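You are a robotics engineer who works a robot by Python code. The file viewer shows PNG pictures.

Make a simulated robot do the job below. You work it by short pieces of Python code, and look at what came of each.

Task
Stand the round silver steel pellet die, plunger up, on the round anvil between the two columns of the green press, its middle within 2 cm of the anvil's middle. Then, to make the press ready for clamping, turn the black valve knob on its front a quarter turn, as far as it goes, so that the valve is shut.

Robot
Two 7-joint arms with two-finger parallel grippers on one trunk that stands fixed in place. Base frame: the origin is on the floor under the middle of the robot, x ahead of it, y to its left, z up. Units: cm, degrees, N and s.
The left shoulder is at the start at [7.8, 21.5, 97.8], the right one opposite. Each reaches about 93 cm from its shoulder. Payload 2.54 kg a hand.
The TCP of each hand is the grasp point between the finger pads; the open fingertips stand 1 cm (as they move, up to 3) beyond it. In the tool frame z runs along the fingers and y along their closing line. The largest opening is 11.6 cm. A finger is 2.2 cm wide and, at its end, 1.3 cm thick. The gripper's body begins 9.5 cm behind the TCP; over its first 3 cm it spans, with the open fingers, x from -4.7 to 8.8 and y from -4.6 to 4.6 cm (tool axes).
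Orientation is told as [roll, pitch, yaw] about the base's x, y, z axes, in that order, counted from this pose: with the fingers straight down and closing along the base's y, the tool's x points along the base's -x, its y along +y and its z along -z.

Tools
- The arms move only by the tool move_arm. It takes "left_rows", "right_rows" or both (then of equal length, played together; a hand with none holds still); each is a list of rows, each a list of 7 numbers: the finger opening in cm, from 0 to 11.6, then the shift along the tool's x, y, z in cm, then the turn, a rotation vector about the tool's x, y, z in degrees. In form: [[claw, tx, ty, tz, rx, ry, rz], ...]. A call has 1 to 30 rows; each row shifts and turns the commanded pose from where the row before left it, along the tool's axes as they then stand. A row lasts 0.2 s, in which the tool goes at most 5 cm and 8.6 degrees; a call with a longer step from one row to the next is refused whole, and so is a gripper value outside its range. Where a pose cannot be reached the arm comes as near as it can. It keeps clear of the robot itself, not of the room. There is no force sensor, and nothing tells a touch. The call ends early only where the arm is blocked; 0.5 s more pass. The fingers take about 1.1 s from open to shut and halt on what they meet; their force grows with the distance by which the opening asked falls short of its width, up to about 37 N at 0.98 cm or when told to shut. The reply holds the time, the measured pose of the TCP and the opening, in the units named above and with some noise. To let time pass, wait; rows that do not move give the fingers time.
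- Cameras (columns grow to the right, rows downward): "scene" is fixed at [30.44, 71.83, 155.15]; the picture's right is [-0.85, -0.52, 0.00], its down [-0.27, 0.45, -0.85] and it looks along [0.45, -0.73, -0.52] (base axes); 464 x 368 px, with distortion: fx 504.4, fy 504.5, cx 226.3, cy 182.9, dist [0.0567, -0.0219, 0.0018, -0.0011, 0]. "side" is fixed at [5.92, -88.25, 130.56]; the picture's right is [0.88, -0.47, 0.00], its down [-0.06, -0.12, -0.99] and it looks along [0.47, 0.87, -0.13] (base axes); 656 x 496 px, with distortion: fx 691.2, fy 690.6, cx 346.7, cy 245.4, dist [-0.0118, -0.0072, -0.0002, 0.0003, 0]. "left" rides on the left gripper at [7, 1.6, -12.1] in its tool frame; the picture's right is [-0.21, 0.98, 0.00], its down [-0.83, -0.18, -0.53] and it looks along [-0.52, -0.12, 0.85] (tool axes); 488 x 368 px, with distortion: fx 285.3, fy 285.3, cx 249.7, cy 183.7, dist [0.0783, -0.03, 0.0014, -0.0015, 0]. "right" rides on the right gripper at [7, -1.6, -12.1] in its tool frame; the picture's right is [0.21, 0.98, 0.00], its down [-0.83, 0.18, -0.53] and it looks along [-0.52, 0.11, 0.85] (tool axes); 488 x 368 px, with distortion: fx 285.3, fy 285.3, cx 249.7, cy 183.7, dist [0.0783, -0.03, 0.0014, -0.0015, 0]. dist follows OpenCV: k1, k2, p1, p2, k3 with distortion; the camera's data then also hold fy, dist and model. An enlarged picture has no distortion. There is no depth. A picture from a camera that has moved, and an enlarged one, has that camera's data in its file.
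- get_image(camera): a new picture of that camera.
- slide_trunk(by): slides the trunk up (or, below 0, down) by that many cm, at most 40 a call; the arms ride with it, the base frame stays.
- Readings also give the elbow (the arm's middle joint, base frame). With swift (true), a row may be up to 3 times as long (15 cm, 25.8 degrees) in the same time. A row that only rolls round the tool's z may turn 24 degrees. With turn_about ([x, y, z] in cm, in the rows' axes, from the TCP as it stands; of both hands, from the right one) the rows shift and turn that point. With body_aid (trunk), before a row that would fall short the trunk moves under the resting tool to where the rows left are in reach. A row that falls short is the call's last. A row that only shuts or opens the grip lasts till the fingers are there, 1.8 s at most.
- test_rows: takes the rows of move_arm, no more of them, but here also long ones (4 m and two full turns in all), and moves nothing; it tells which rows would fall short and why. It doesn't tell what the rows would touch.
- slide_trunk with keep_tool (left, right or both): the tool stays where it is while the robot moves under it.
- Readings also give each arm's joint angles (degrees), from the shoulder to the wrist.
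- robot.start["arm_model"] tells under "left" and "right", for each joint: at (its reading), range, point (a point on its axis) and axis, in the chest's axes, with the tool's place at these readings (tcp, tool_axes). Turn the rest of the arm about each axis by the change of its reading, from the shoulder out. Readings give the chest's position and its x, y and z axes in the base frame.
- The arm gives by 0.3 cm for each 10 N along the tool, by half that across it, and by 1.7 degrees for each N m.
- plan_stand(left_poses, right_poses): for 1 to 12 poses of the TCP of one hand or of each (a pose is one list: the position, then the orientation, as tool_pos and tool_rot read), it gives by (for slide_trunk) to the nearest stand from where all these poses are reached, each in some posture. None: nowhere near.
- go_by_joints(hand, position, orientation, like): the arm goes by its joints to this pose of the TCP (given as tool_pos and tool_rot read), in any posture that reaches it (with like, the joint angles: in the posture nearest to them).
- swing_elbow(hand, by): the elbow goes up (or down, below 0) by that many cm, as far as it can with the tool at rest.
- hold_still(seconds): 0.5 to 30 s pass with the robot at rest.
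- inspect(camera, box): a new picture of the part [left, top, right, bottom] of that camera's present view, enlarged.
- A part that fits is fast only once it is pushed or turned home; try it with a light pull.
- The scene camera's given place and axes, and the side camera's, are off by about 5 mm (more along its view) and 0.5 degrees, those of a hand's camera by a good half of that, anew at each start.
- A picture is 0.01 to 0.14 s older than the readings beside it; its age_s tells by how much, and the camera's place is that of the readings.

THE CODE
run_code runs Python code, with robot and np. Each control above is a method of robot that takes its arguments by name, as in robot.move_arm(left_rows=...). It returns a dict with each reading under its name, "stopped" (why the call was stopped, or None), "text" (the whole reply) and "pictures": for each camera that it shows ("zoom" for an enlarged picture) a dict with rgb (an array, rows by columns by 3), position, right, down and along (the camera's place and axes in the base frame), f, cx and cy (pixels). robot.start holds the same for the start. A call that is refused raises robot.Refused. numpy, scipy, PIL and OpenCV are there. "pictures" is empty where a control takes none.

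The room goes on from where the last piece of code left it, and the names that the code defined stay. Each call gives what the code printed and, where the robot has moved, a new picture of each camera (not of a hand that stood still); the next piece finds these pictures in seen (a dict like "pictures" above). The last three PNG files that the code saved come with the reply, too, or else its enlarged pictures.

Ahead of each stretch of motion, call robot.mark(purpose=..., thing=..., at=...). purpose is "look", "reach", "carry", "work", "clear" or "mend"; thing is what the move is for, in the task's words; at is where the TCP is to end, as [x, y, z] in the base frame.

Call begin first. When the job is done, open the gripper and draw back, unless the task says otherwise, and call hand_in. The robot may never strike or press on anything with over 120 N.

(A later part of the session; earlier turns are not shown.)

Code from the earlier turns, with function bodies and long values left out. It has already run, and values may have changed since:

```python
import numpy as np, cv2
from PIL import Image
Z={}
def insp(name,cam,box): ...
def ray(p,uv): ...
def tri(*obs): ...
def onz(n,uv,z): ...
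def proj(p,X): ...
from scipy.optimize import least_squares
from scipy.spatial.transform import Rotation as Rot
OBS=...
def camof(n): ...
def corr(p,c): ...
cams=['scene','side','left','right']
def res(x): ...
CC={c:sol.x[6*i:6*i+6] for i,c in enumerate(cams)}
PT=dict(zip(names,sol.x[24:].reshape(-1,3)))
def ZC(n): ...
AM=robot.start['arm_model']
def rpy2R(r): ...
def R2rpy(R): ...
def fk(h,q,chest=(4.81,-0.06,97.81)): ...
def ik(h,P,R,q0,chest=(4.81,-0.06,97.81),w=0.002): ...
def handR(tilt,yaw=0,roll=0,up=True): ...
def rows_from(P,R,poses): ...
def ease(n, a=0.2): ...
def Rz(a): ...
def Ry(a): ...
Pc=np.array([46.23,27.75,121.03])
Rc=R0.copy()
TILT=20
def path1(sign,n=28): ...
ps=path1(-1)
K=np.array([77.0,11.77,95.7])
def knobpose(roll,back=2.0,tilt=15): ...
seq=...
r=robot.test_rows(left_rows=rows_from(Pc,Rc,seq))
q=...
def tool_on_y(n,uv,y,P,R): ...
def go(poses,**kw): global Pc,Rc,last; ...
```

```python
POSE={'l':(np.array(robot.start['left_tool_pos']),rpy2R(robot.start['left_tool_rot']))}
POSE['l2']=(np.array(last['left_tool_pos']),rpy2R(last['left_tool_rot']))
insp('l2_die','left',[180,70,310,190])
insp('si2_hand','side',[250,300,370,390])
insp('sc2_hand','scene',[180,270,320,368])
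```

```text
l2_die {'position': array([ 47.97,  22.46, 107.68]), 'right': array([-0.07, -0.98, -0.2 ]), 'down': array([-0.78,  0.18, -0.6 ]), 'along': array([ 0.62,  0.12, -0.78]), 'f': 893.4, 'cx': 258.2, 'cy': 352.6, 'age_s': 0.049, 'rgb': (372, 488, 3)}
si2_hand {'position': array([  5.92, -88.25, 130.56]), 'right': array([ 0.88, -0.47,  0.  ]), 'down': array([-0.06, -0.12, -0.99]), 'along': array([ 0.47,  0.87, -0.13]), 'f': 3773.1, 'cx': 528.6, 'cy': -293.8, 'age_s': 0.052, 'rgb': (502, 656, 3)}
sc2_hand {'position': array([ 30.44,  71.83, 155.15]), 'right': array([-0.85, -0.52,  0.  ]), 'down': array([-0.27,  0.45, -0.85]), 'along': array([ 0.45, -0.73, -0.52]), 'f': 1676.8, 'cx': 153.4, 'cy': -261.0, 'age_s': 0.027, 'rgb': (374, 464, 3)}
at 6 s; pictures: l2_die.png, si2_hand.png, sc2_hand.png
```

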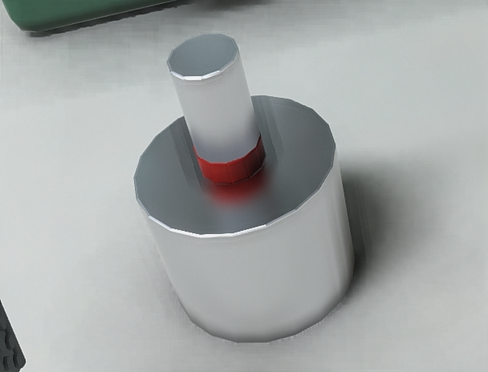

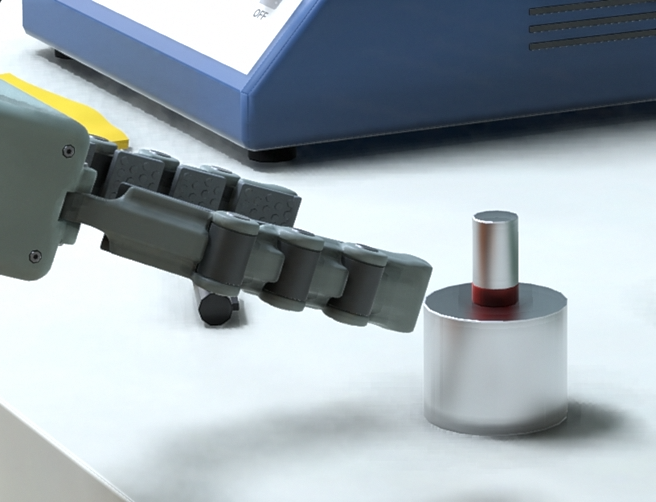

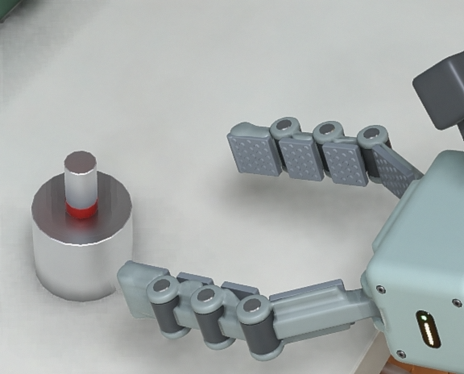

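```python
insp('l2_fl','left',[100,135,210,245])
insp('l2_fr','left',[295,100,405,210])
insp('l2_g','left',[160,0,400,100])
```

```text
l2_fl {'position': array([ 47.97,  22.46, 107.68]), 'right': array([-0.07, -0.98, -0.2 ]), 'down': array([-0.78,  0.18, -0.6 ]), 'along': array([ 0.62,  0.12, -0.78]), 'f': 970.6, 'cx': 560.3, 'cy': 165.1, 'age_s': 0.049, 'rgb': (372, 488, 3)}
l2_fr {'position': array([ 47.97,  22.46, 107.68]), 'right': array([-0.07, -0.98, -0.2 ]), 'down': array([-0.78,  0.18, -0.6 ]), 'along': array([ 0.62,  0.12, -0.78]), 'f': 971.3, 'cx': -92.4, 'cy': 283.0, 'age_s': 0.049, 'rgb': (372, 488, 3)}
l2_g {'position': array([ 47.97,  22.46, 107.68]), 'right': array([-0.07, -0.98, -0.2 ]), 'down': array([-0.78,  0.18, -0.6 ]), 'along': array([ 0.62,  0.12, -0.78]), 'f': 590.7, 'cx': 183.0, 'cy': 378.4, 'age_s': 0.049, 'rgb': (372, 488, 3)}
at 6 s; pictures: l2_fl.png, l2_fr.png, l2_g.png
```

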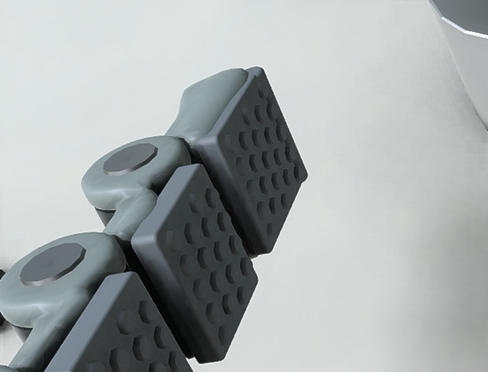

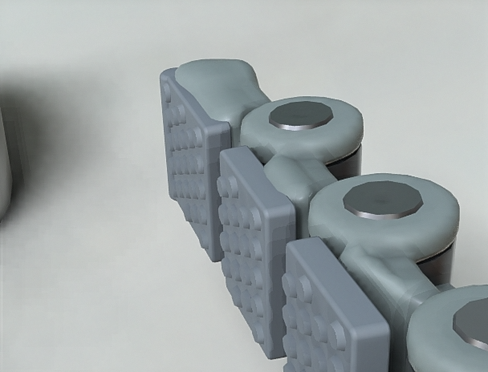

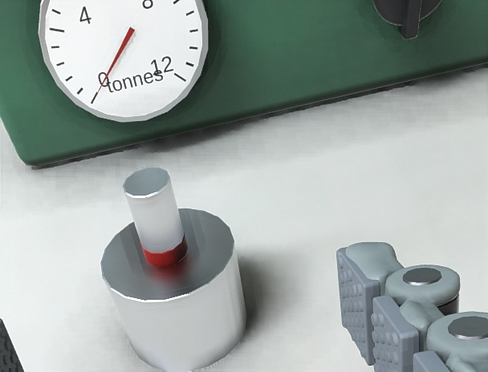

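```python
OBS['plunger'].append(('l2_die',(203,56)))
OBS['bodytop'].append(('l2_die',(234,162)))
OBS['kbot'].append(('l2_g',(410,37)))
# pad tip corners: (image, uv, pose key, gap, side(y sign), top(+1)/bottom(-1))
FING=[('l2_fl',(262,68),'l2',9.0,-1,1),('l2_fl',(308,177),'l2',9.0,-1,-1),('l2_fr',(161,72),'l2',9.0,1,1),('l2_fr',(169,197),'l2',9.0,1,-1),
('sc2_hand',(227,135),'l2',9.0,1,1),('sc2_hand',(240,172),'l2',9.0,1,-1),('si2_hand',(301,196),'l2',9.0,-1,1),
('l_f',(212,101),'l',11.62,-1,1),('l_f',(240,156),'l',11.62,-1,-1),('l_f2',(249,60),'l',11.62,1,1),('l_f2',(249,130),'l',11.62,1,-1),
('sc_f',(261,152),'l',11.62,-1,-1),('sc_f',(309,167),'l',11.62,-1,1)]
def camof(n):
    k=n.split('_')[0]
    return 'scene' if k.startswith('sc') else 'side' if k.startswith('si') else 'left' if k[0]=='l' else 'right'
def corrn(n,C,D):
    c=C[camof(n)]
    if camof(n)=='left':
        k=n.split('_')[0];R=POSE[k][1];c=np.r_[R@c[:3],R@c[3:]]+D.get(k,0)
    return corr(Z[n],c)
def bundle():
    global CC,DD,PT,TIP
    names=list(OBS);gaps=sorted({f[3] for f in FING});ks=list(POSE)
    X0=np.array([tri(*OBS[n])[0] for n in names]);nP=3*len(names)
    def un(x):
        C={c:x[6*i:6*i+6] for i,c in enumerate(cams)};P=x[24:24+nP].reshape(-1,3);o=24+nP
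        T=dict(zip(gaps,x[o:o+len(gaps)]));o+=len(gaps);w,dy=x[o:o+2];o+=2
        D={k:x[o+6*i:o+6*i+6] for i,k in enumerate(ks)}
        return C,P,T,w,dy,D
    def res(x):
        C,P,T,w,dy,D=un(x);r=[]
        for n,X in zip(names,P):
            for im,uv in OBS[n]:
                r+=list((proj(corrn(im,C,D),X)-uv)/(4 if n in('ftr','ftl') else 2))
        for im,uv,k,g,sy,sx in FING:
            X=POSE[k][0]+POSE[k][1]@np.array([sx*w,sy*(g/2+dy),T[g]])
            r+=list((proj(corrn(im,C,{}),X)-uv)/3)
        for c in cams:
            s=0.4 if c in('scene','side') else 0.22
            r+=list(C[c]/s)
        for k in ks: r+=list(D[k]/0.06)
        r+=[(w-1.05)/.1,dy/.1]
        return np.array(r)
    sol=least_squares(res,np.r_[np.zeros(24),X0.ravel(),[2]*len(gaps),1.1,0,np.zeros(6*len(ks))])
    CC,P,TIP,w,dy,DD=un(sol.x);PT=dict(zip(names,P))
    sd=np.sqrt(np.diag(np.linalg.inv(sol.jac.T@sol.jac)))[24:24+nP].reshape(-1,3)
    print(CC,'cost',sol.cost,len(sol.fun),'tips',TIP,w,dy)
    for n,s in zip(names,sd): print(n,PT[n],s)
bundle()
def ZC(n): return corrn(n,CC,DD)
```

```text
{'scene': array([-0.02,  0.44,  1.01, -0.22, -0.44,  0.33]), 'side': array([ 0.23,  0.41,  0.05,  0.47, -0.01, -0.07]), 'left': array([-0.05,  0.37, -0.06, -0.08, -0.09, -0.  ]), 'right': array([ 0.11, -0.12, -0.01, -0.17, -0.08, -0.07])} cost 21.188605303811308 158 tips {9.0: np.float64(2.042408170481574), 11.62: np.float64(1.027460854528943)} 1.0766168657646933 -0.06935033612499886
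plunger [64.63 24.31 96.82] [0.1  0.06 0.09]
bodytop [64.62 24.32 93.8 ] [0.1  0.06 0.1 ]
anvil [ 91.66  21.94 104.71] [0.19 0.15 0.15]
ramtop [ 91.55  21.95 114.62] [0.19 0.16 0.15]
colL [ 91.7   30.54 101.78] [0.19 0.14 0.16]
colR [ 91.67  13.53 101.8 ] [0.19 0.15 0.16]
ktop [76.27 12.05 97.93] [0.12 0.08 0.11]
kbot [76.25 12.07 93.67] [0.13 0.08 0.11]
gauge [76.89 25.08 96.35] [0.19 0.14 0.16]
ftr [ 79.17   3.9  101.37] [0.31 0.23 0.24]
ftl [ 79.    32.46 101.3 ] [0.32 0.24 0.25]
wheel [ 91.63  21.9  133.81] [0.25 0.24 0.17]
lever [ 73.68   6.48 124.38] [0.19 0.23 0.15]
c1 [ 67.83 -10.94  93.89] [0.25 0.16 0.22]
c2 [ 67.91 -18.41  93.94] [0.24 0.17 0.22]
at 6 s; pictures: none, as the robot has not moved
```

```python
def line(p0,p1,g0,g1,R,n,a=0.3):
    return [(g0+(g1-g0)*s,np.array(p0)+(np.array(p1)-np.array(p0))*s,R) for s in ease(n,a)]
RH=handR(TILT)
G=np.array([64.62,24.32,92.2])-1.65*RH[:,2]+np.array([0.05,0.08,0])
robot.mark(purpose='reach',thing='pellet die',at=[float(v) for v in G])
ps=line(Pc,G,9,7.5,RH,6)+[(0,G,RH)]
go(ps)
POSE['l3']=(np.array(last['left_tool_pos']),rpy2R(last['left_tool_rot']))
insp('si3_hand','side',[270,310,390,400])
insp('l3_die','left',[160,110,340,270])
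```

```text
stopped None | cmd [63.12 24.4  92.76] [  0.  70. 180.]
t: 9.1
left_tool_pos: [63.18, 24.3, 92.86]
left_tool_rot: [0.1, 70.0, -179.7]
left_finger_gap: 4.91
left_joint angles: [122.5, 64.6, -120.6, 128.6, -151.8, 58.6, 88.3]
left_elbow: [22.27, 52.28, 105.83]
right_tool_pos: [32.77, -5.71, 121.03]
right_tool_rot: [0.0, 0.0, 0.0]
right_finger_gap: 11.58
right_joint angles: [158.3, 22.2, -99.7, 80.0, -28.0, 115.4, -112.8]
right_elbow: [20.39, -33.11, 128.41]
left joints allow a turn about the tool's z of: [270.0, -90.0]
trunk travel left (down, up): [-21.5, 7.4]
chest position: [4.84, -0.07, 97.68]
chest axes: [[1.0, 0.0, 0.0], [0.0, 1.0, 0.0], [0.0, 0.0, 1.0]]
err [ 0.06 -0.1   0.1 ] [-0.03 -0.    0.21]
si3_hand {'position': array([  5.92, -88.25, 130.56]), 'right': array([ 0.88, -0.47,  0.  ]), 'down': array([-0.06, -0.12, -0.99]), 'along': array([ 0.47,  0.87, -0.13]), 'f': 3775.8, 'cx': 419.1, 'cy': -349.0, 'age_s': 0.029, 'rgb': (502, 656, 3)}
l3_die {'position': array([ 54.17,  22.88, 103.41]), 'right': array([-0.07, -0.98, -0.2 ]), 'down': array([-0.79,  0.18, -0.59]), 'along': array([ 0.62,  0.12, -0.78]), 'f': 668.4, 'cx': 242.9, 'cy': 171.8, 'age_s': 0.026, 'rgb': (372, 488, 3)}
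at 9 s; pictures: scene, left, side, si3_hand.png, l3_die.png
```

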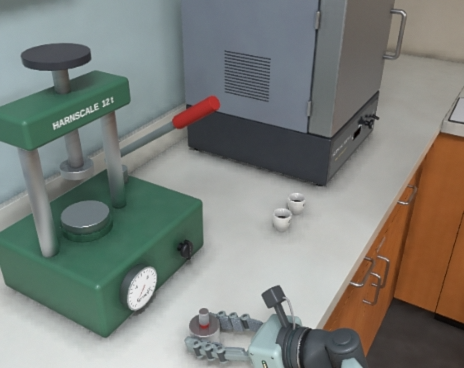

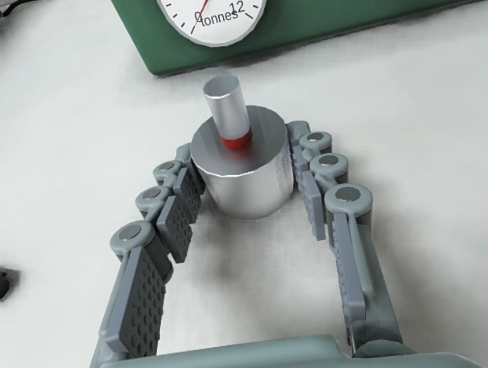

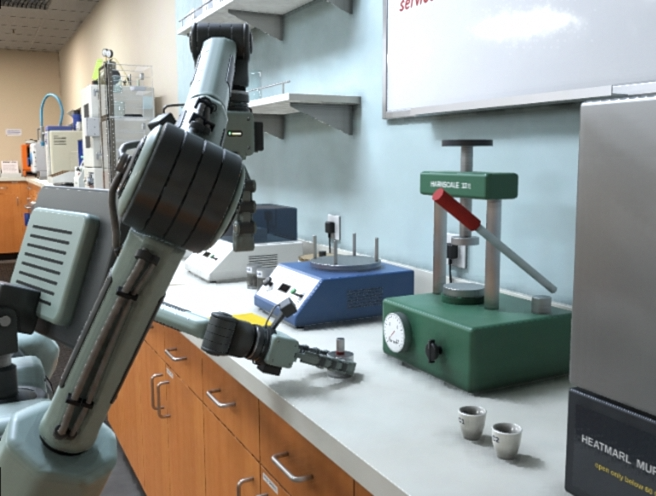

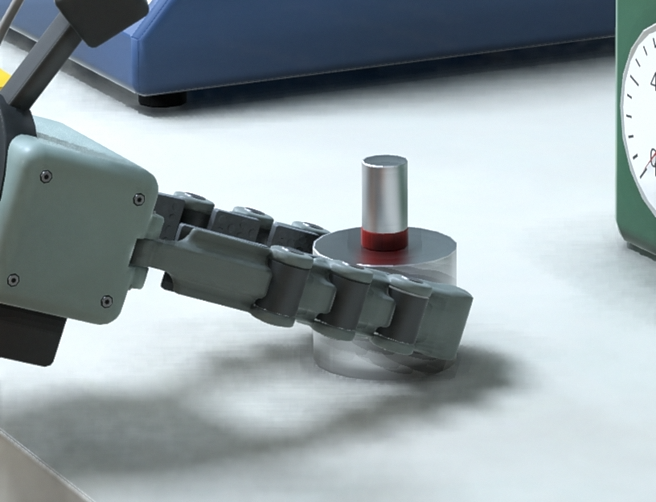

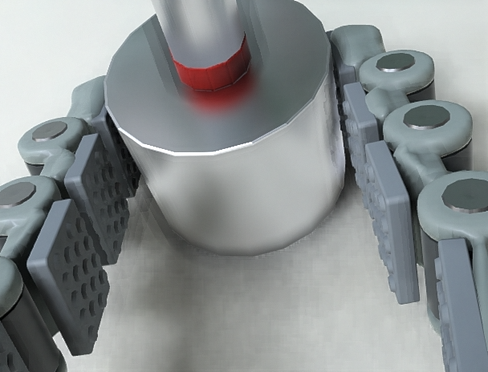

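```python
def bez(pts,n,a=0.3):
    pts=np.array(pts,float);u=np.linspace(0,1,400)
    from math import comb
    m=len(pts)-1;C=sum(comb(m,i)*((1-u)**(m-i)*u**i)[:,None]*pts[i] for i in range(m+1))
    L=np.r_[0,np.cumsum(np.linalg.norm(np.diff(C,axis=0),axis=1))];L/=L[-1]
    S=ease(n,a)
    return [np.array([np.interp(s,L,C[:,k]) for k in range(3)]) for s in S],S
OFF=np.array([64.62,24.32,89.8])-np.array(last['left_tool_pos'])   # die bottom centre from TCP
print(OFF)
T1=np.array([83.5,21.95,105.5])-OFF
pts,S=bez([Pc,Pc+[0,0,12],[68,22,T1[2]],T1],16)
for p in pts: print(p+OFF)
ps=[(0,p,RH) for p in pts]
print(robot.test_rows(left_rows=rows_from(Pc,Rc,ps))['text'])
robot.mark(purpose='carry',thing='pellet die',at=[float(v) for v in np.array([91.65,21.95,104.7])-OFF])
go(ps)
POSE['l4']=(np.array(last['left_tool_pos']),rpy2R(last['left_tool_rot']))
insp('si4','side',[390,215,510,315])
insp('l4','left',[130,0,370,230])
insp('sc4','scene',[40,140,180,260])
```

```text
[ 1.44  0.02 -3.06]
[64.56 24.42 90.29]
[64.59 24.4  91.37]
[64.7  24.36 92.92]
[64.97 24.25 94.94]
[65.52 24.05 97.18]
[66.43 23.77 99.3 ]
[ 67.76  23.43 101.16]
[ 69.5   23.07 102.65]
[ 71.51  22.74 103.75]
[ 73.69  22.46 104.49]
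[ 75.95  22.25 104.98]
[ 78.25  22.1  105.28]
[ 80.28  22.01 105.42]
[ 81.84  21.97 105.48]
[ 82.91  21.95 105.5 ]
[ 83.5   21.95 105.5 ]
every row is in reach
stopped None | cmd [ 82.06  21.93 108.56] [  0.  70. 180.]
t: 13.3
left_tool_pos: [82.1, 22.02, 108.62]
left_tool_rot: [0.7, 70.0, -179.2]
left_finger_gap: 4.91
left_joint angles: [125.1, 37.1, -114.2, 79.8, -119.0, 43.8, 62.0]
left_elbow: [31.83, 41.22, 113.88]
right_tool_pos: [32.92, -5.63, 120.93]
right_tool_rot: [0.0, 0.1, 0.0]
right_finger_gap: 11.58
right_joint angles: [158.3, 22.2, -99.7, 80.0, -28.0, 115.4, -112.8]
right_elbow: [20.39, -33.11, 128.41]
left joints allow a turn about the tool's z of: [250.0, -120.0]
trunk travel left (down, up): [-21.5, 7.4]
chest position: [4.89, -0.05, 97.7]
chest axes: [[1.0, 0.0, -0.0008], [0.0, 1.0, -0.0003], [0.0008, 0.0003, 1.0]]
err [0.04 0.09 0.06] [-0.24 -0.    0.14]
si4 {'position': array([  5.92, -88.25, 130.56]), 'right': array([ 0.88, -0.47,  0.  ]), 'down': array([-0.06, -0.12, -0.99]), 'along': array([ 0.47,  0.87, -0.13]), 'f': 3461.4, 'cx': -189.8, 'cy': 152.2, 'age_s': 0.028, 'rgb': (502, 656, 3)}
l4 {'position': array([ 73.21,  20.49, 119.27]), 'right': array([-0.07, -0.98, -0.2 ]), 'down': array([-0.79,  0.18, -0.59]), 'along': array([ 0.62,  0.11, -0.78]), 'f': 470.9, 'cx': 243.0, 'cy': 296.1, 'age_s': 0.025, 'rgb': (372, 488, 3)}
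sc4 {'position': array([ 30.44,  71.83, 155.15]), 'right': array([-0.85, -0.52,  0.  ]), 'down': array([-0.27,  0.45, -0.85]), 'along': array([ 0.45, -0.73, -0.52]), 'f': 1574.5, 'cx': 592.3, 'cy': 133.7, 'age_s': 0.036, 'rgb': (374, 464, 3)}
at 13 s; pictures: scene, left, side, si4.png, l4.png, sc4.png
```

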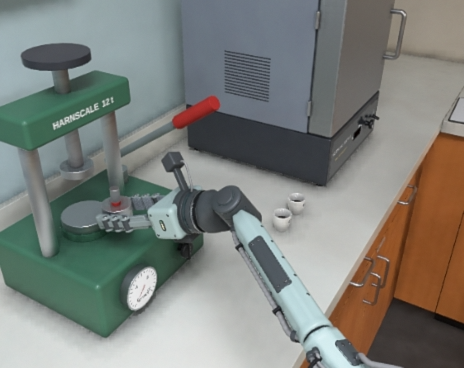

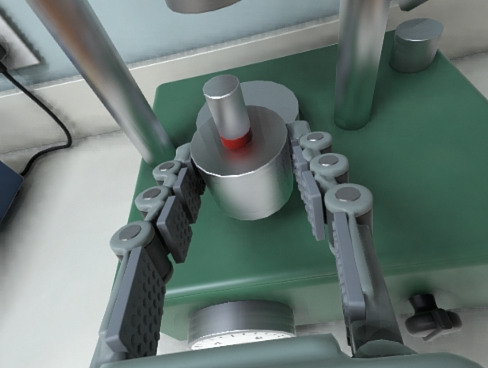

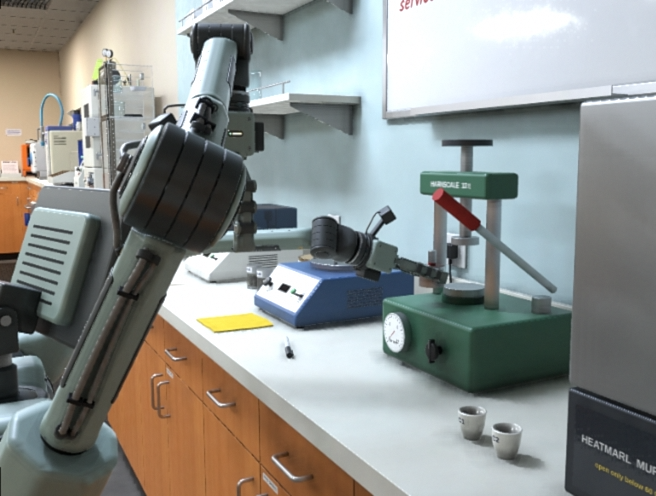

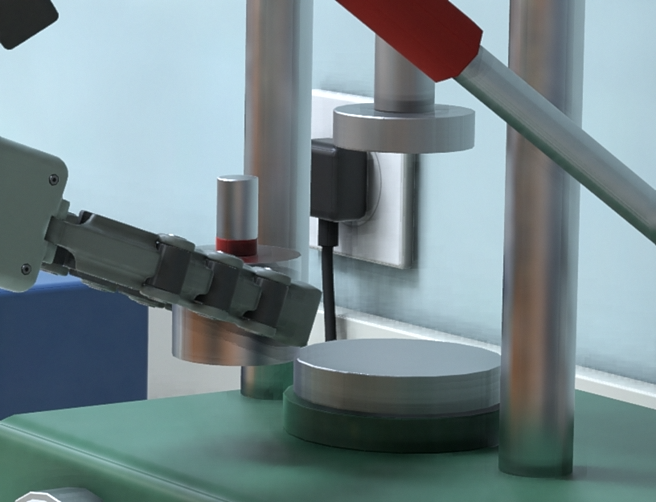

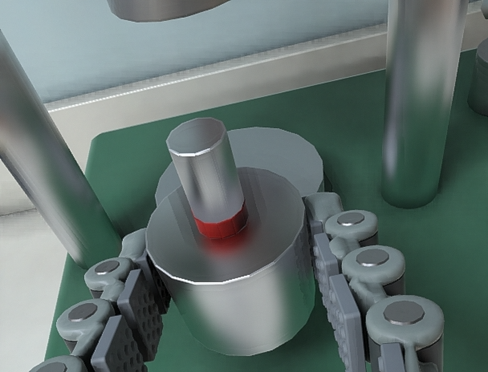

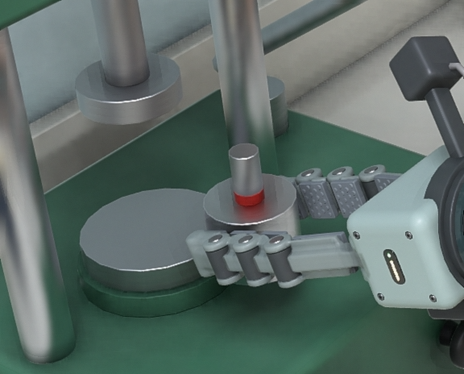

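```python
OBS['plunger4']=[('si4',(237.5,178)),('l4',(196,136)),('sc4',(244,152))]
OBS['rambot']=[('si4',(404,145.5)),('sc4',(130,99))]
bundle()
def circ(n,c,r,img,col,s=3):
    p=ZC(n)
    P=np.array([proj(p,np.array(c)+r*np.array([np.cos(a),np.sin(a),0])) for a in np.linspace(0,2*np.pi,40)])
    for u,v in P: cv2.circle(img,(int((u+.5)*s),int((v+.5)*s)),2,col,-1)
for n in('si4','l4','sc4'):
    img=cv2.resize(Z[n]['rgb'],None,fx=2,fy=2,interpolation=cv2.INTER_CUBIC)
    circ(n,PT['anvil'],4.2,img,(255,0,0),2);circ(n,PT['rambot'],2.8,img,(255,0,0),2)
    circ(n,PT['plunger4']-[0,0,7.02],2.5,img,(255,255,0),2);circ(n,PT['plunger4']-[0,0,3.02],2.5,img,(255,255,0),2)
    Image.fromarray(img).save('o_'+n+'.png')
```

```text
{'scene': array([-0.04,  0.51,  1.11, -0.19, -0.46,  0.3 ]), 'side': array([ 0.14,  0.31,  0.05,  0.47, -0.03, -0.08]), 'left': array([-0.06,  0.37, -0.06, -0.07, -0.1 , -0.01]), 'right': array([ 0.12, -0.13, -0.01, -0.17, -0.09, -0.08])} cost 22.17628924028648 180 tips {9.0: np.float64(2.0322545988187293), 11.62: np.float64(1.0062613471434234)} 1.0765152786073444 -0.0719753205227669
plunger [64.66 24.31 96.82] [0.1  0.05 0.09]
bodytop [64.64 24.32 93.8 ] [0.1  0.06 0.1 ]
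anvil [ 91.72  21.92 104.73] [0.18 0.13 0.15]
ramtop [ 91.6   21.93 114.66] [0.19 0.14 0.14]
colL [ 91.76  30.54 101.81] [0.18 0.13 0.15]
colR [ 91.72  13.51 101.82] [0.18 0.14 0.15]
ktop [76.3  12.04 97.94] [0.12 0.08 0.11]
kbot [76.28 12.06 93.67] [0.12 0.08 0.11]
gauge [76.92 25.08 96.35] [0.18 0.13 0.16]
ftr [ 79.2    3.89 101.38] [0.31 0.23 0.24]
ftl [ 79.04  32.47 101.31] [0.31 0.24 0.25]
wheel [ 91.67  21.88 133.87] [0.25 0.21 0.16]
lever [ 73.69   6.45 124.42] [0.18 0.22 0.14]
c1 [ 67.87 -10.96  93.88] [0.24 0.16 0.22]
c2 [ 67.95 -18.43  93.93] [0.24 0.16 0.21]
plunger4 [ 83.58  21.89 112.58] [0.15 0.08 0.11]
rambot [ 91.7   21.98 113.34] [0.18 0.14 0.14]
at 13 s; pictures: o_si4.png, o_l4.png, o_sc4.png
```

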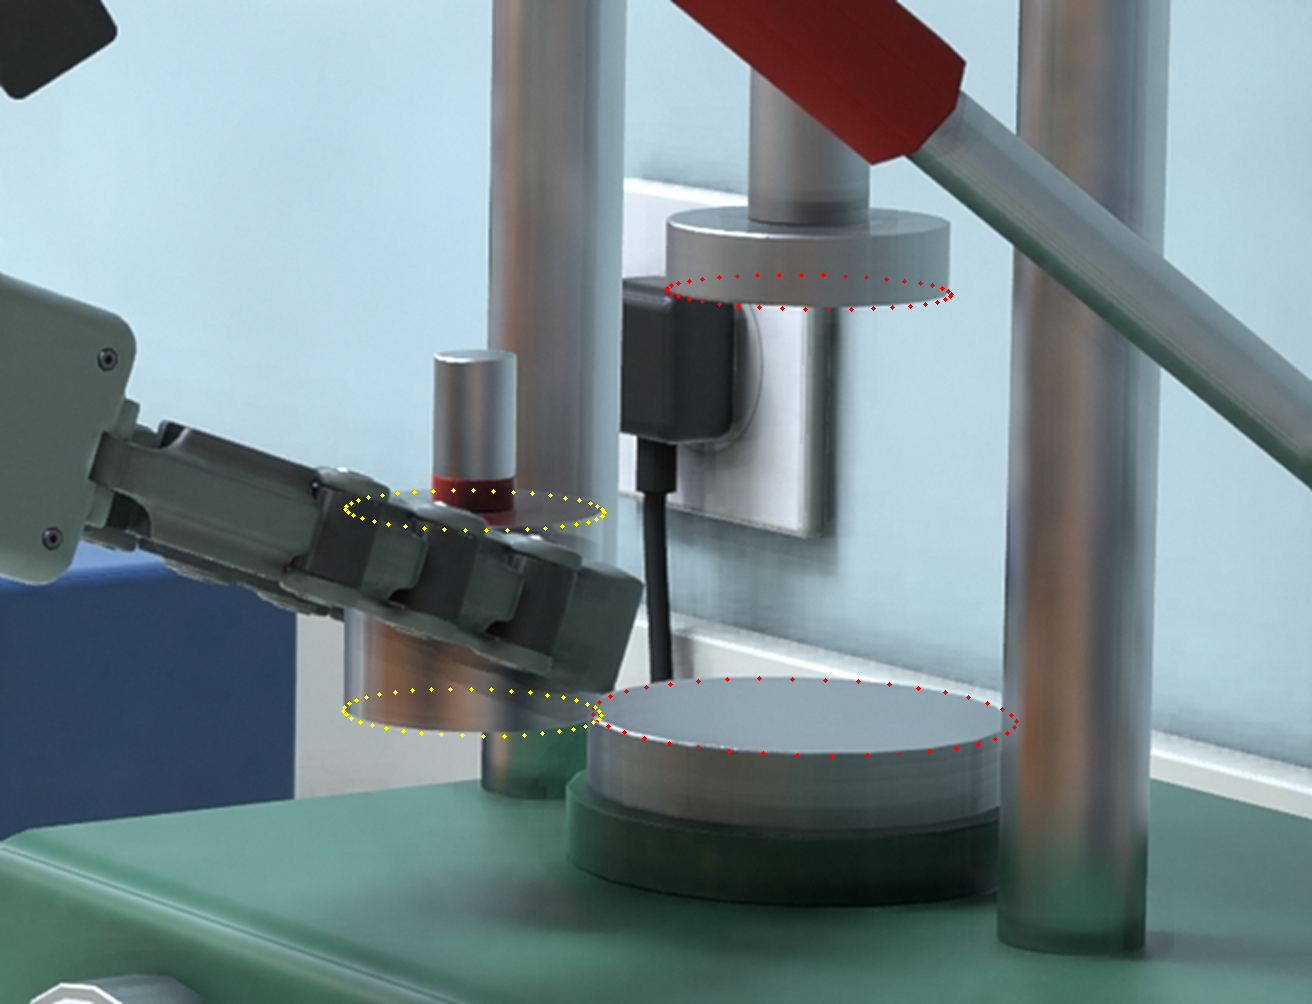

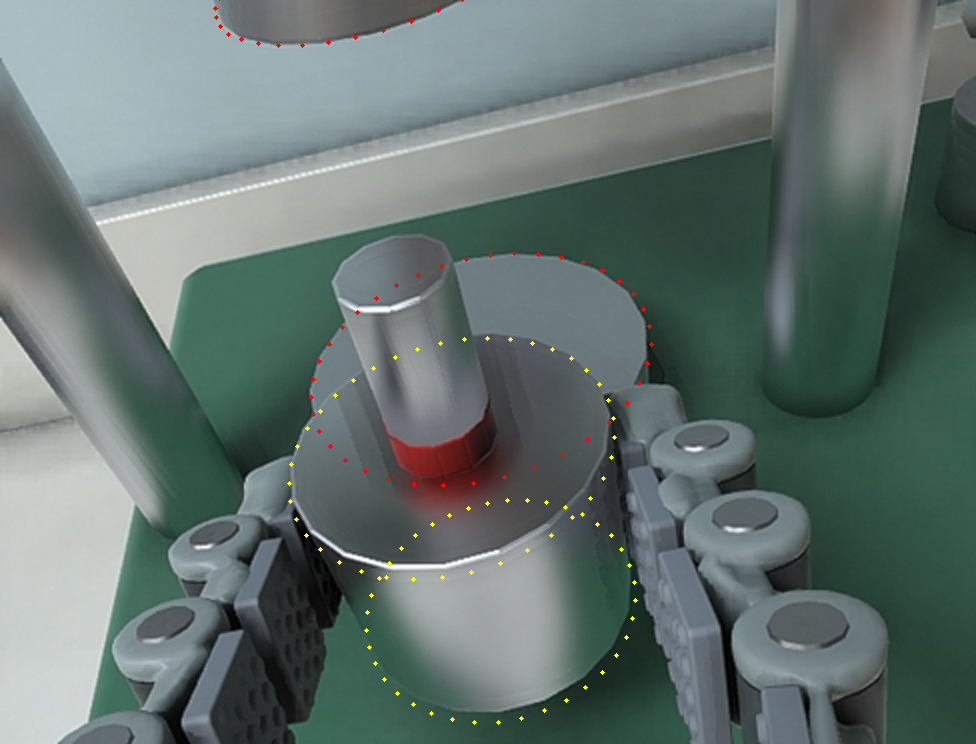

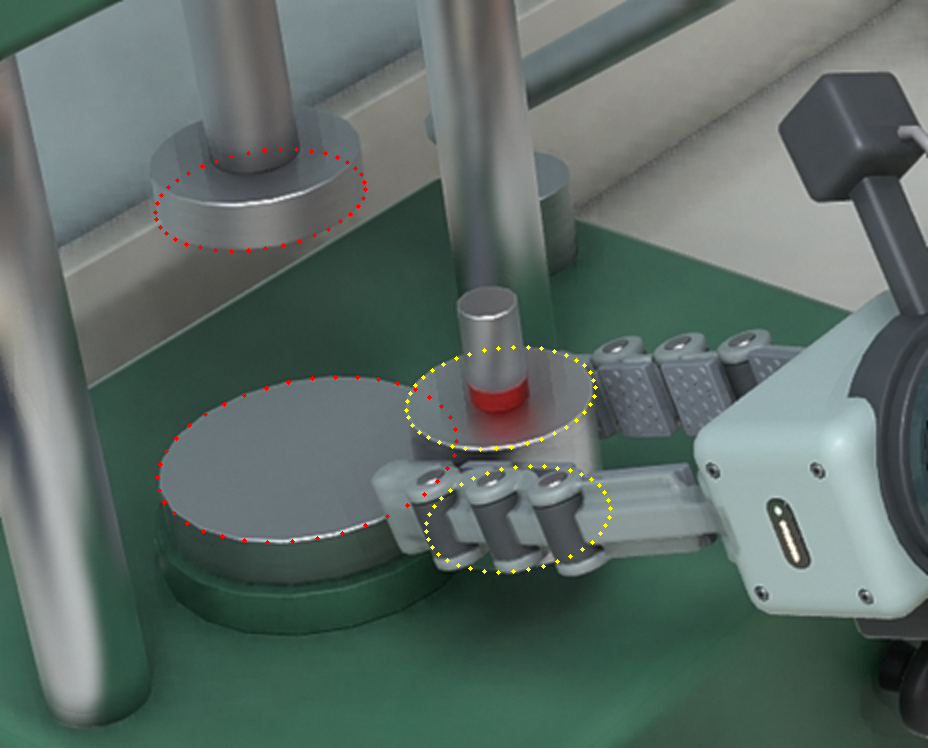

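```python
T2=Pc+[8.08,0.03,-0.1]
T3=T2+[0,0,-0.9]
robot.mark(purpose='carry',thing='pellet die',at=[float(v) for v in T3])
ps=line(Pc,T2,0,0,RH,8)+line(T2,T3,0,0,RH,4)
go(ps)
POSE['l5']=(np.array(last['left_tool_pos']),rpy2R(last['left_tool_rot']))
insp('si5','side',[410,222,520,312])
insp('l5','left',[130,40,370,270])
insp('sc5','scene',[30,140,170,260])
```

```text
stopped None | cmd [ 90.14  21.96 107.56] [  0.  70. 180.]
t: 15.9
left_tool_pos: [90.15, 22.02, 107.83]
left_tool_rot: [0.5, 70.3, -179.5]
left_finger_gap: 4.91
left_joint angles: [117.1, 26.2, -112.8, 56.1, -109.5, 36.1, 48.6]
left_elbow: [36.75, 35.55, 111.73]
right_tool_pos: [32.91, -5.65, 120.94]
right_tool_rot: [0.0, 0.0, 0.0]
right_finger_gap: 11.58
right_joint angles: [158.2, 22.3, -99.7, 80.1, -28.0, 115.3, -112.7]
right_elbow: [20.39, -33.11, 128.41]
left joints allow a turn about the tool's z of: [220.0, -130.0]
trunk travel left (down, up): [-21.5, 7.4]
chest position: [4.88, -0.07, 97.73]
chest axes: [[1.0, 0.0, -0.0006], [0.0, 1.0, 0.0], [0.0006, 0.0, 1.0]]
err [0.01 0.06 0.27] [-0.17 -0.3   0.03]
si5 {'position': array([  5.92, -88.25, 130.56]), 'right': array([ 0.88, -0.47,  0.  ]), 'down': array([-0.06, -0.12, -0.99]), 'along': array([ 0.47,  0.87, -0.13]), 'f': 3845.3, 'cx': -330.7, 'cy': 130.2, 'age_s': 0.028, 'rgb': (502, 656, 3)}
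l5 {'position': array([ 81.14,  20.56, 118.4 ]), 'right': array([-0.07, -0.98, -0.2 ]), 'down': array([-0.78,  0.18, -0.6 ]), 'along': array([ 0.62,  0.11, -0.78]), 'f': 467.8, 'cx': 243.1, 'cy': 232.0, 'age_s': 0.025, 'rgb': (372, 488, 3)}
sc5 {'position': array([ 30.44,  71.83, 155.15]), 'right': array([-0.85, -0.52,  0.  ]), 'down': array([-0.27,  0.45, -0.85]), 'along': array([ 0.45, -0.73, -0.52]), 'f': 1574.5, 'cx': 623.0, 'cy': 133.7, 'age_s': 0.036, 'rgb': (374, 464, 3)}
at 16 s; pictures: scene, left, side, si5.png, l5.png, sc5.png
```

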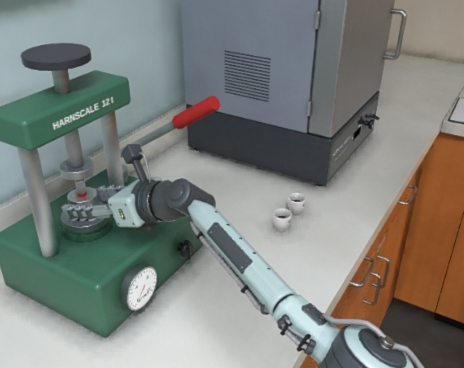

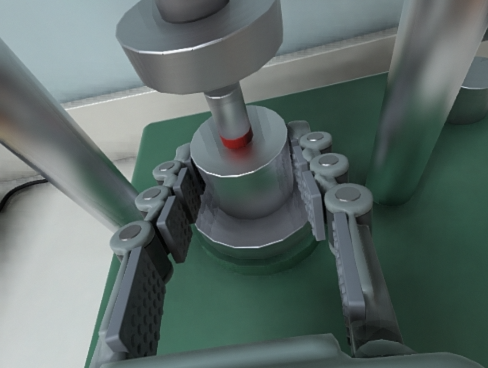

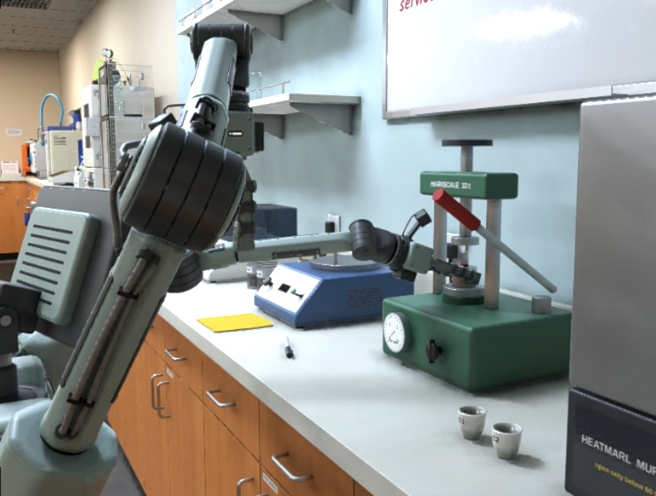

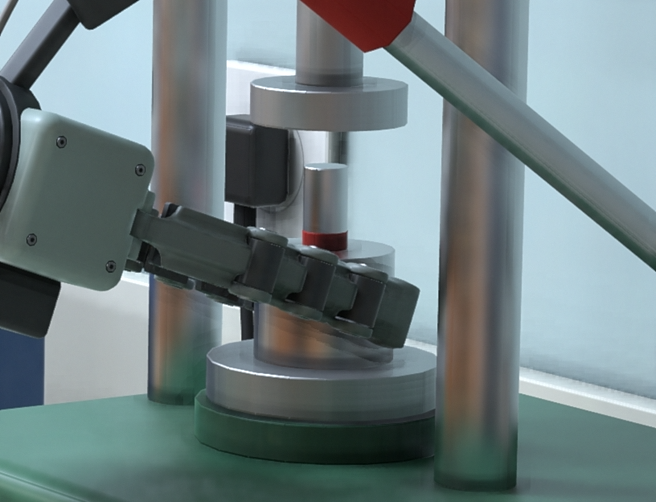

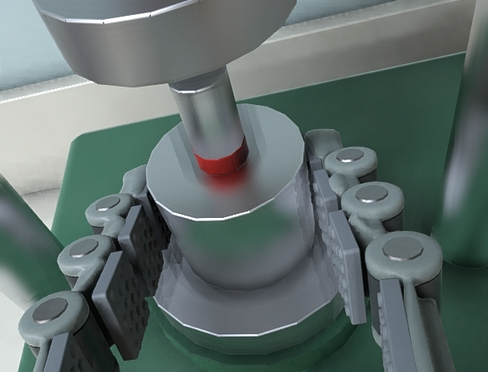

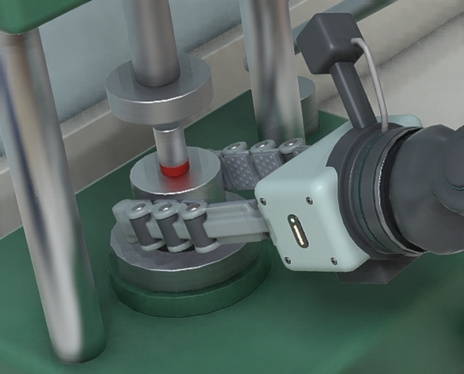

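```python
K=np.array([76.9,12.05,95.8])
KT=15;ROLL0=-20
def knobpose(roll,back=1.85,tilt=KT):
    R=handR(tilt,roll=roll);return K-back*R[:,2],R
from scipy.spatial.transform import Slerp
PK,RK=knobpose(ROLL0,6.5)
B=np.array([82.0,22.0,108.3])
ps_clear=[(7.0,Pc,RH)]+[(7.0,Pc+(B-Pc)*s,RH) for s in(0.06,0.2,0.42,0.7,1.0)]
pts,S=bez([B,B+[-11,0,0.5],[68,13.5,103],PK],12,0.3)
sl=Slerp([0,1],Rot.from_matrix([RH,RK]))
ps_reach=[(7.0+(5.5-7)*s,p,sl(min(s,1)).as_matrix()) for p,s in zip(pts,S)]
for g,p,R in ps_reach: print(p,'tip',p+2.8*R[:,2])
turn=[(0,*knobpose(ROLL0))]+[(0,*knobpose(ROLL0+a)) for a in(24,48,72,96)]+[(5,*knobpose(ROLL0+96,10))]
print(robot.test_rows(left_rows=rows_from(Pc,Rc,ps_clear+ps_reach+turn))['text'])
q=np.array(last['left_joint angles'])
for i,(g,p,R) in enumerate(ps_clear+ps_reach+turn):
    q,e=ik('left',np.array(p),R,q)
    if i%3==2 or i>17: print(i,q.round(0),round(e,2),fk('left',q)[2][3].round(0),fk('left',q)[2][5].round(1))
```

```text
[ 81.31  21.99 108.32] tip [ 83.94  21.98 107.37]
[ 79.96  21.9  108.32] tip [ 82.6   21.87 107.38]
[ 77.97  21.57 108.17] tip [ 80.62  21.52 107.26]
[ 75.73  20.88 107.75] tip [ 78.38  20.8  106.86]
[ 73.71  19.85 107.  ] tip [ 76.37  19.74 106.14]
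[ 72.02  18.53 105.94] tip [ 74.69  18.4  105.11]
[ 70.76  17.05 104.56] tip [ 73.44  16.88 103.76]
[ 69.99  15.52 102.91] tip [ 72.67  15.33 102.14]
[ 69.73  14.11 101.  ] tip [ 72.43  13.9  100.26]
[69.96 13.17 99.23] tip [72.66 12.94 98.52]
[70.35 12.75 98.  ] tip [73.06 12.51 97.31]
[70.62 12.63 97.38] tip [73.33 12.38 96.7 ]
every row is in reach
2 [ 119.   29. -114.   62. -112.   37.   52.] 0.0 [ 36.  37. 112.] [ 66.4  22.  115.7]
5 [ 125.   38. -114.   80. -120.   44.   62.] 0.0 [ 32.  41. 114.] [ 59.9  22.  116.3]
8 [ 127.   43. -113.   91. -124.   47.   70.] 0.0 [ 30.  44. 113.] [ 55.8  22.  115.9]
11 [ 126.   48. -111.  107. -134.   53.   87.] 0.0 [ 28.  46. 112.] [ 49.6  19.7 112.9]
14 [ 120.   46. -110.  114. -146.   59.  104.] 0.0 [ 30.  45. 110.] [ 47.1  15.9 107.2]
17 [ 114.   44. -109.  114. -154.   59.  113.] 0.0 [ 32.  45. 108.] [ 47.9  14.7 103.1]
18 [ 111.   40. -110.  105. -156.   54.  112.] 0.0 [ 34.  43. 107.] [ 52.4  14.3 102. ]
19 [ 117.   34. -117.  103. -152.   60.   95.] 0.0 [ 35.  40. 111.] [ 52.4  11.6 102.3]
20 [ 122.   27. -124.  102. -150.   65.   80.] 0.0 [ 36.  36. 114.] [ 52.4   9.  101.6]
21 [ 125.   20. -132.  101. -150.   70.   65.] 0.0 [ 36.  32. 116.] [52.4  6.9 99.8]
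22 [ 127.   13. -139.  100. -151.   74.   52.] 0.0 [ 36.  28. 117.] [52.4  5.7 97.4]
23 [ 132.   13. -136.  114. -147.   84.   55.] 0.0 [ 34.  28. 120.] [44.5  3.6 97.9]
at 16 s; pictures: scene, side
```

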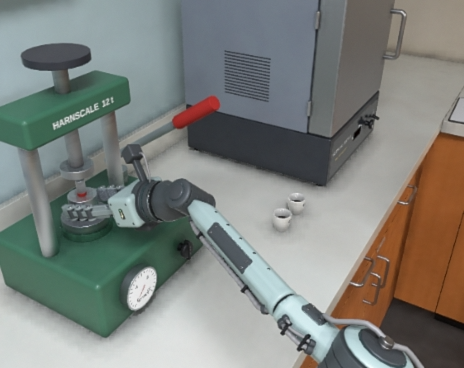

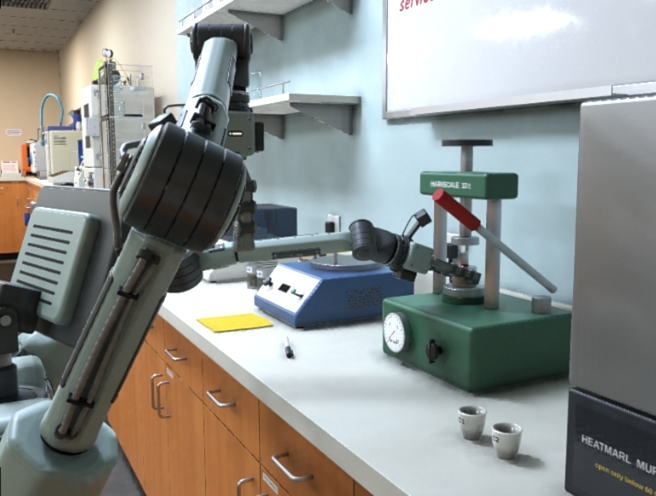

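```python
robot.mark(purpose='clear',thing='pellet die',at=[float(v) for v in B])
go(ps_clear)
robot.mark(purpose='reach',thing='black valve knob',at=[float(v) for v in knobpose(ROLL0)[0]])
go(ps_reach)
POSE['l6']=(np.array(last['left_tool_pos']),rpy2R(last['left_tool_rot']))
insp('si6','side',[370,305,480,390])
insp('l6','left',[170,50,330,210])
insp('sc6','scene',[30,140,170,260])
```

```text
stopped None | cmd [ 82.   22.  108.3] [  0.  70. 180.]
t: 18.6
left_tool_pos: [82.05, 21.92, 108.28]
left_tool_rot: [0.4, 70.4, -179.5]
left_finger_gap: 7.04
left_joint angles: [124.6, 37.3, -114.3, 80.2, -120.2, 43.5, 62.9]
left_elbow: [32.16, 41.53, 113.4]
right_tool_pos: [32.82, -5.68, 121.04]
right_tool_rot: [0.0, 0.0, 0.0]
right_finger_gap: 11.58
right_joint angles: [158.2, 22.4, -99.7, 80.5, -28.0, 115.1, -112.7]
right_elbow: [20.41, -33.0, 128.47]
left joints allow a turn about the tool's z of: [250.0, -120.0]
trunk travel left (down, up): [-21.5, 7.4]
chest position: [4.83, -0.1, 97.8]
chest axes: [[1.0, 0.0, 0.0], [0.0, 1.0, 0.0], [0.0, 0.0, 1.0]]
err [ 0.05 -0.08 -0.02] [-0.13 -0.4   0.12]
stopped None | cmd [70.62 12.63 97.38] [  54.58   65.19 -128.08]
t: 21.4
left_tool_pos: [70.74, 12.52, 97.47]
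left_tool_rot: [54.1, 65.2, -128.4]
left_finger_gap: 5.6
left_joint angles: [114.3, 43.7, -110.2, 113.5, -154.1, 59.2, 113.1]
left_elbow: [32.52, 44.26, 108.34]
right_tool_pos: [32.83, -5.69, 121.03]
right_tool_rot: [0.0, 0.0, 0.0]
right_finger_gap: 11.58
right_joint angles: [158.2, 22.5, -99.7, 80.6, -28.1, 115.0, -112.6]
right_elbow: [20.41, -33.0, 128.47]
left joints allow a turn about the tool's z of: [320.0, -100.0]
trunk travel left (down, up): [-21.5, 7.4]
chest position: [4.83, -0.1, 97.83]
chest axes: [[1.0, 0.0, 0.0], [0.0, 1.0, 0.0], [0.0, 0.0, 1.0]]
err [ 0.12 -0.11  0.09] [0.14 0.15 0.12]
si6 {'position': array([  5.92, -88.25, 130.56]), 'right': array([ 0.88, -0.47,  0.  ]), 'down': array([-0.06, -0.12, -0.99]), 'along': array([ 0.47,  0.87, -0.13]), 'f': 4069.0, 'cx': -133.5, 'cy': -351.3, 'age_s': 0.027, 'rgb': (502, 656, 3)}
l6 {'position': array([ 60.97,  14.4 , 107.15]), 'right': array([-0.05, -0.99,  0.14]), 'down': array([-0.73, -0.06, -0.68]), 'along': array([ 0.68, -0.14, -0.72]), 'f': 671.7, 'cx': 242.9, 'cy': 310.5, 'age_s': 0.025, 'rgb': (372, 488, 3)}
sc6 {'position': array([ 30.44,  71.83, 155.15]), 'right': array([-0.85, -0.52,  0.  ]), 'down': array([-0.27,  0.45, -0.85]), 'along': array([ 0.45, -0.73, -0.52]), 'f': 1574.5, 'cx': 623.0, 'cy': 133.7, 'age_s': 0.036, 'rgb': (374, 464, 3)}
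at 21 s; pictures: scene, left, side, si6.png, l6.png, sc6.png
```

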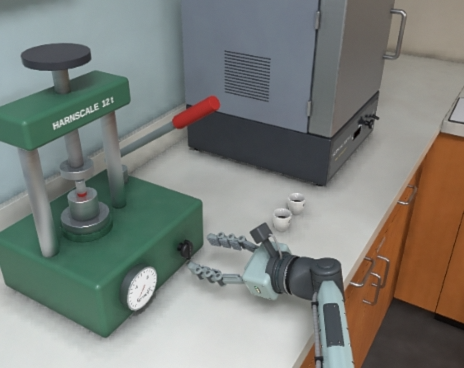

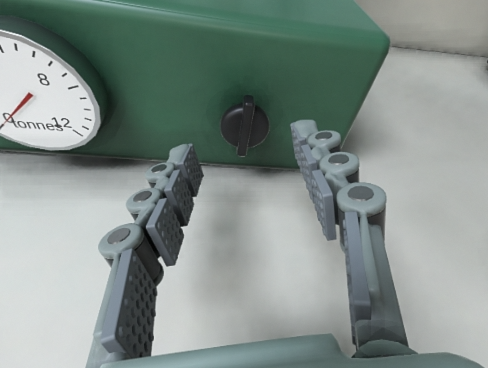

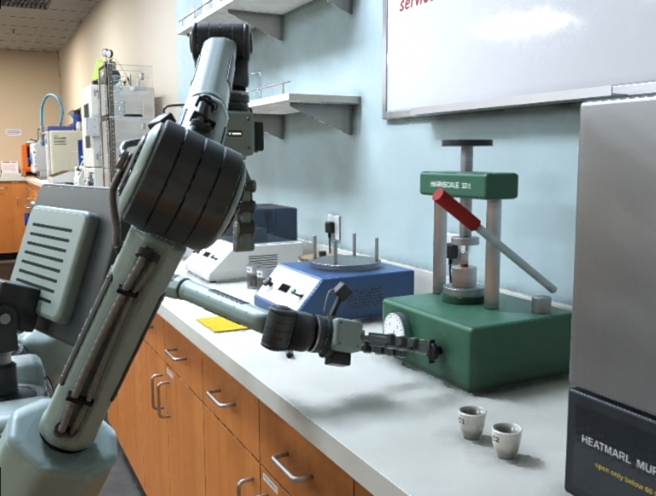

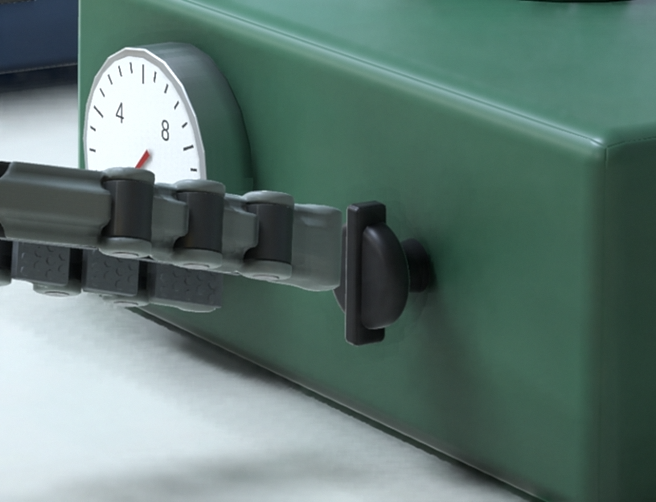

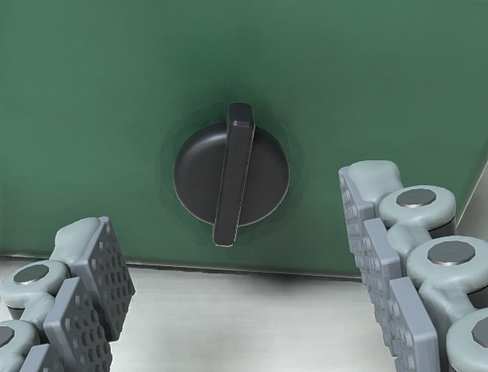

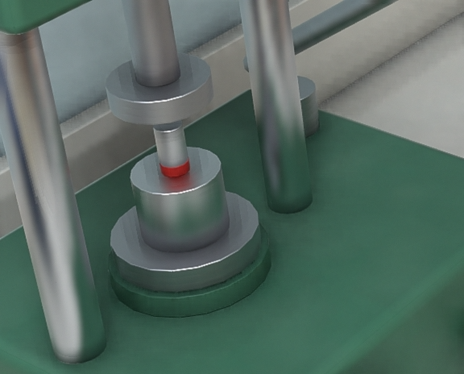

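```python
OBS['ktop'].append(('l6',(241,124)));OBS['kbot'].append(('l6',(223.5,245)))
FING+= [('l6',(108,217),'l6',5.6,-1,1),('l6',(135,291),'l6',5.6,-1,-1),('l6',(339,169),'l6',5.6,1,1),('l6',(350,250),'l6',5.6,1,-1)]
bundle()
kc=(PT['ktop']+PT['kbot'])/2;print(kc)
def circx(n,c,r,img,col,s=2):
    p=ZC(n)
    for a in np.linspace(0,2*np.pi,40):
        u,v=proj(p,np.array(c)+r*np.array([0,np.cos(a),np.sin(a)]));cv2.circle(img,(int((u+.5)*s),int((v+.5)*s)),2,col,-1)
for n in('l6','si_knob','sc_knob'):
    img=cv2.resize(Z[n]['rgb'],None,fx=2,fy=2,interpolation=cv2.INTER_CUBIC)
    circx(n,kc+[0.75,0,0],1.65,img,(255,0,0));circx(n,kc+[2.7,0,0],0.75,img,(255,255,0))
    Image.fromarray(img).save('o_'+n+'.png')
```

```text
{'scene': array([-0.04,  0.57,  1.1 , -0.24, -0.47,  0.27]), 'side': array([ 0.13,  0.26,  0.06,  0.46, -0.07, -0.07]), 'left': array([-0.01,  0.35, -0.14, -0.09, -0.1 ,  0.  ]), 'right': array([ 0.11, -0.14,  0.01, -0.17, -0.1 , -0.09])} cost 26.740235198583306 204 tips {5.6: np.float64(2.5364291943924058), 9.0: np.float64(2.0415447335798307), 11.62: np.float64(1.0037664965411122)} 1.0753396262581307 -0.04768677206984793
plunger [64.66 24.29 96.85] [0.1  0.05 0.09]
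bodytop [64.64 24.3  93.82] [0.1  0.05 0.09]
anvil [ 91.71  21.91 104.78] [0.18 0.13 0.14]
ramtop [ 91.59  21.92 114.7 ] [0.18 0.14 0.13]
colL [ 91.76  30.52 101.85] [0.18 0.13 0.15]
colR [ 91.71  13.48 101.86] [0.18 0.13 0.14]
ktop [76.3  12.01 97.96] [0.12 0.06 0.09]
kbot [76.28 12.01 93.71] [0.12 0.06 0.1 ]
gauge [76.92 25.06 96.38] [0.18 0.13 0.15]
ftr [ 79.19   3.86 101.42] [0.31 0.23 0.23]
ftl [ 79.05  32.45 101.33] [0.31 0.24 0.25]
wheel [ 91.66  21.89 133.92] [0.24 0.2  0.16]
lever [ 73.68   6.44 124.46] [0.18 0.21 0.14]
c1 [ 67.88 -10.98  93.9 ] [0.24 0.16 0.22]
c2 [ 67.96 -18.45  93.95] [0.23 0.16 0.21]
plunger4 [ 83.58  21.9  112.62] [0.15 0.07 0.1 ]
rambot [ 91.69  21.97 113.39] [0.18 0.13 0.13]
[76.29 12.01 95.84]
at 21 s; pictures: o_l6.png, o_si_knob.png, o_sc_knob.png
```

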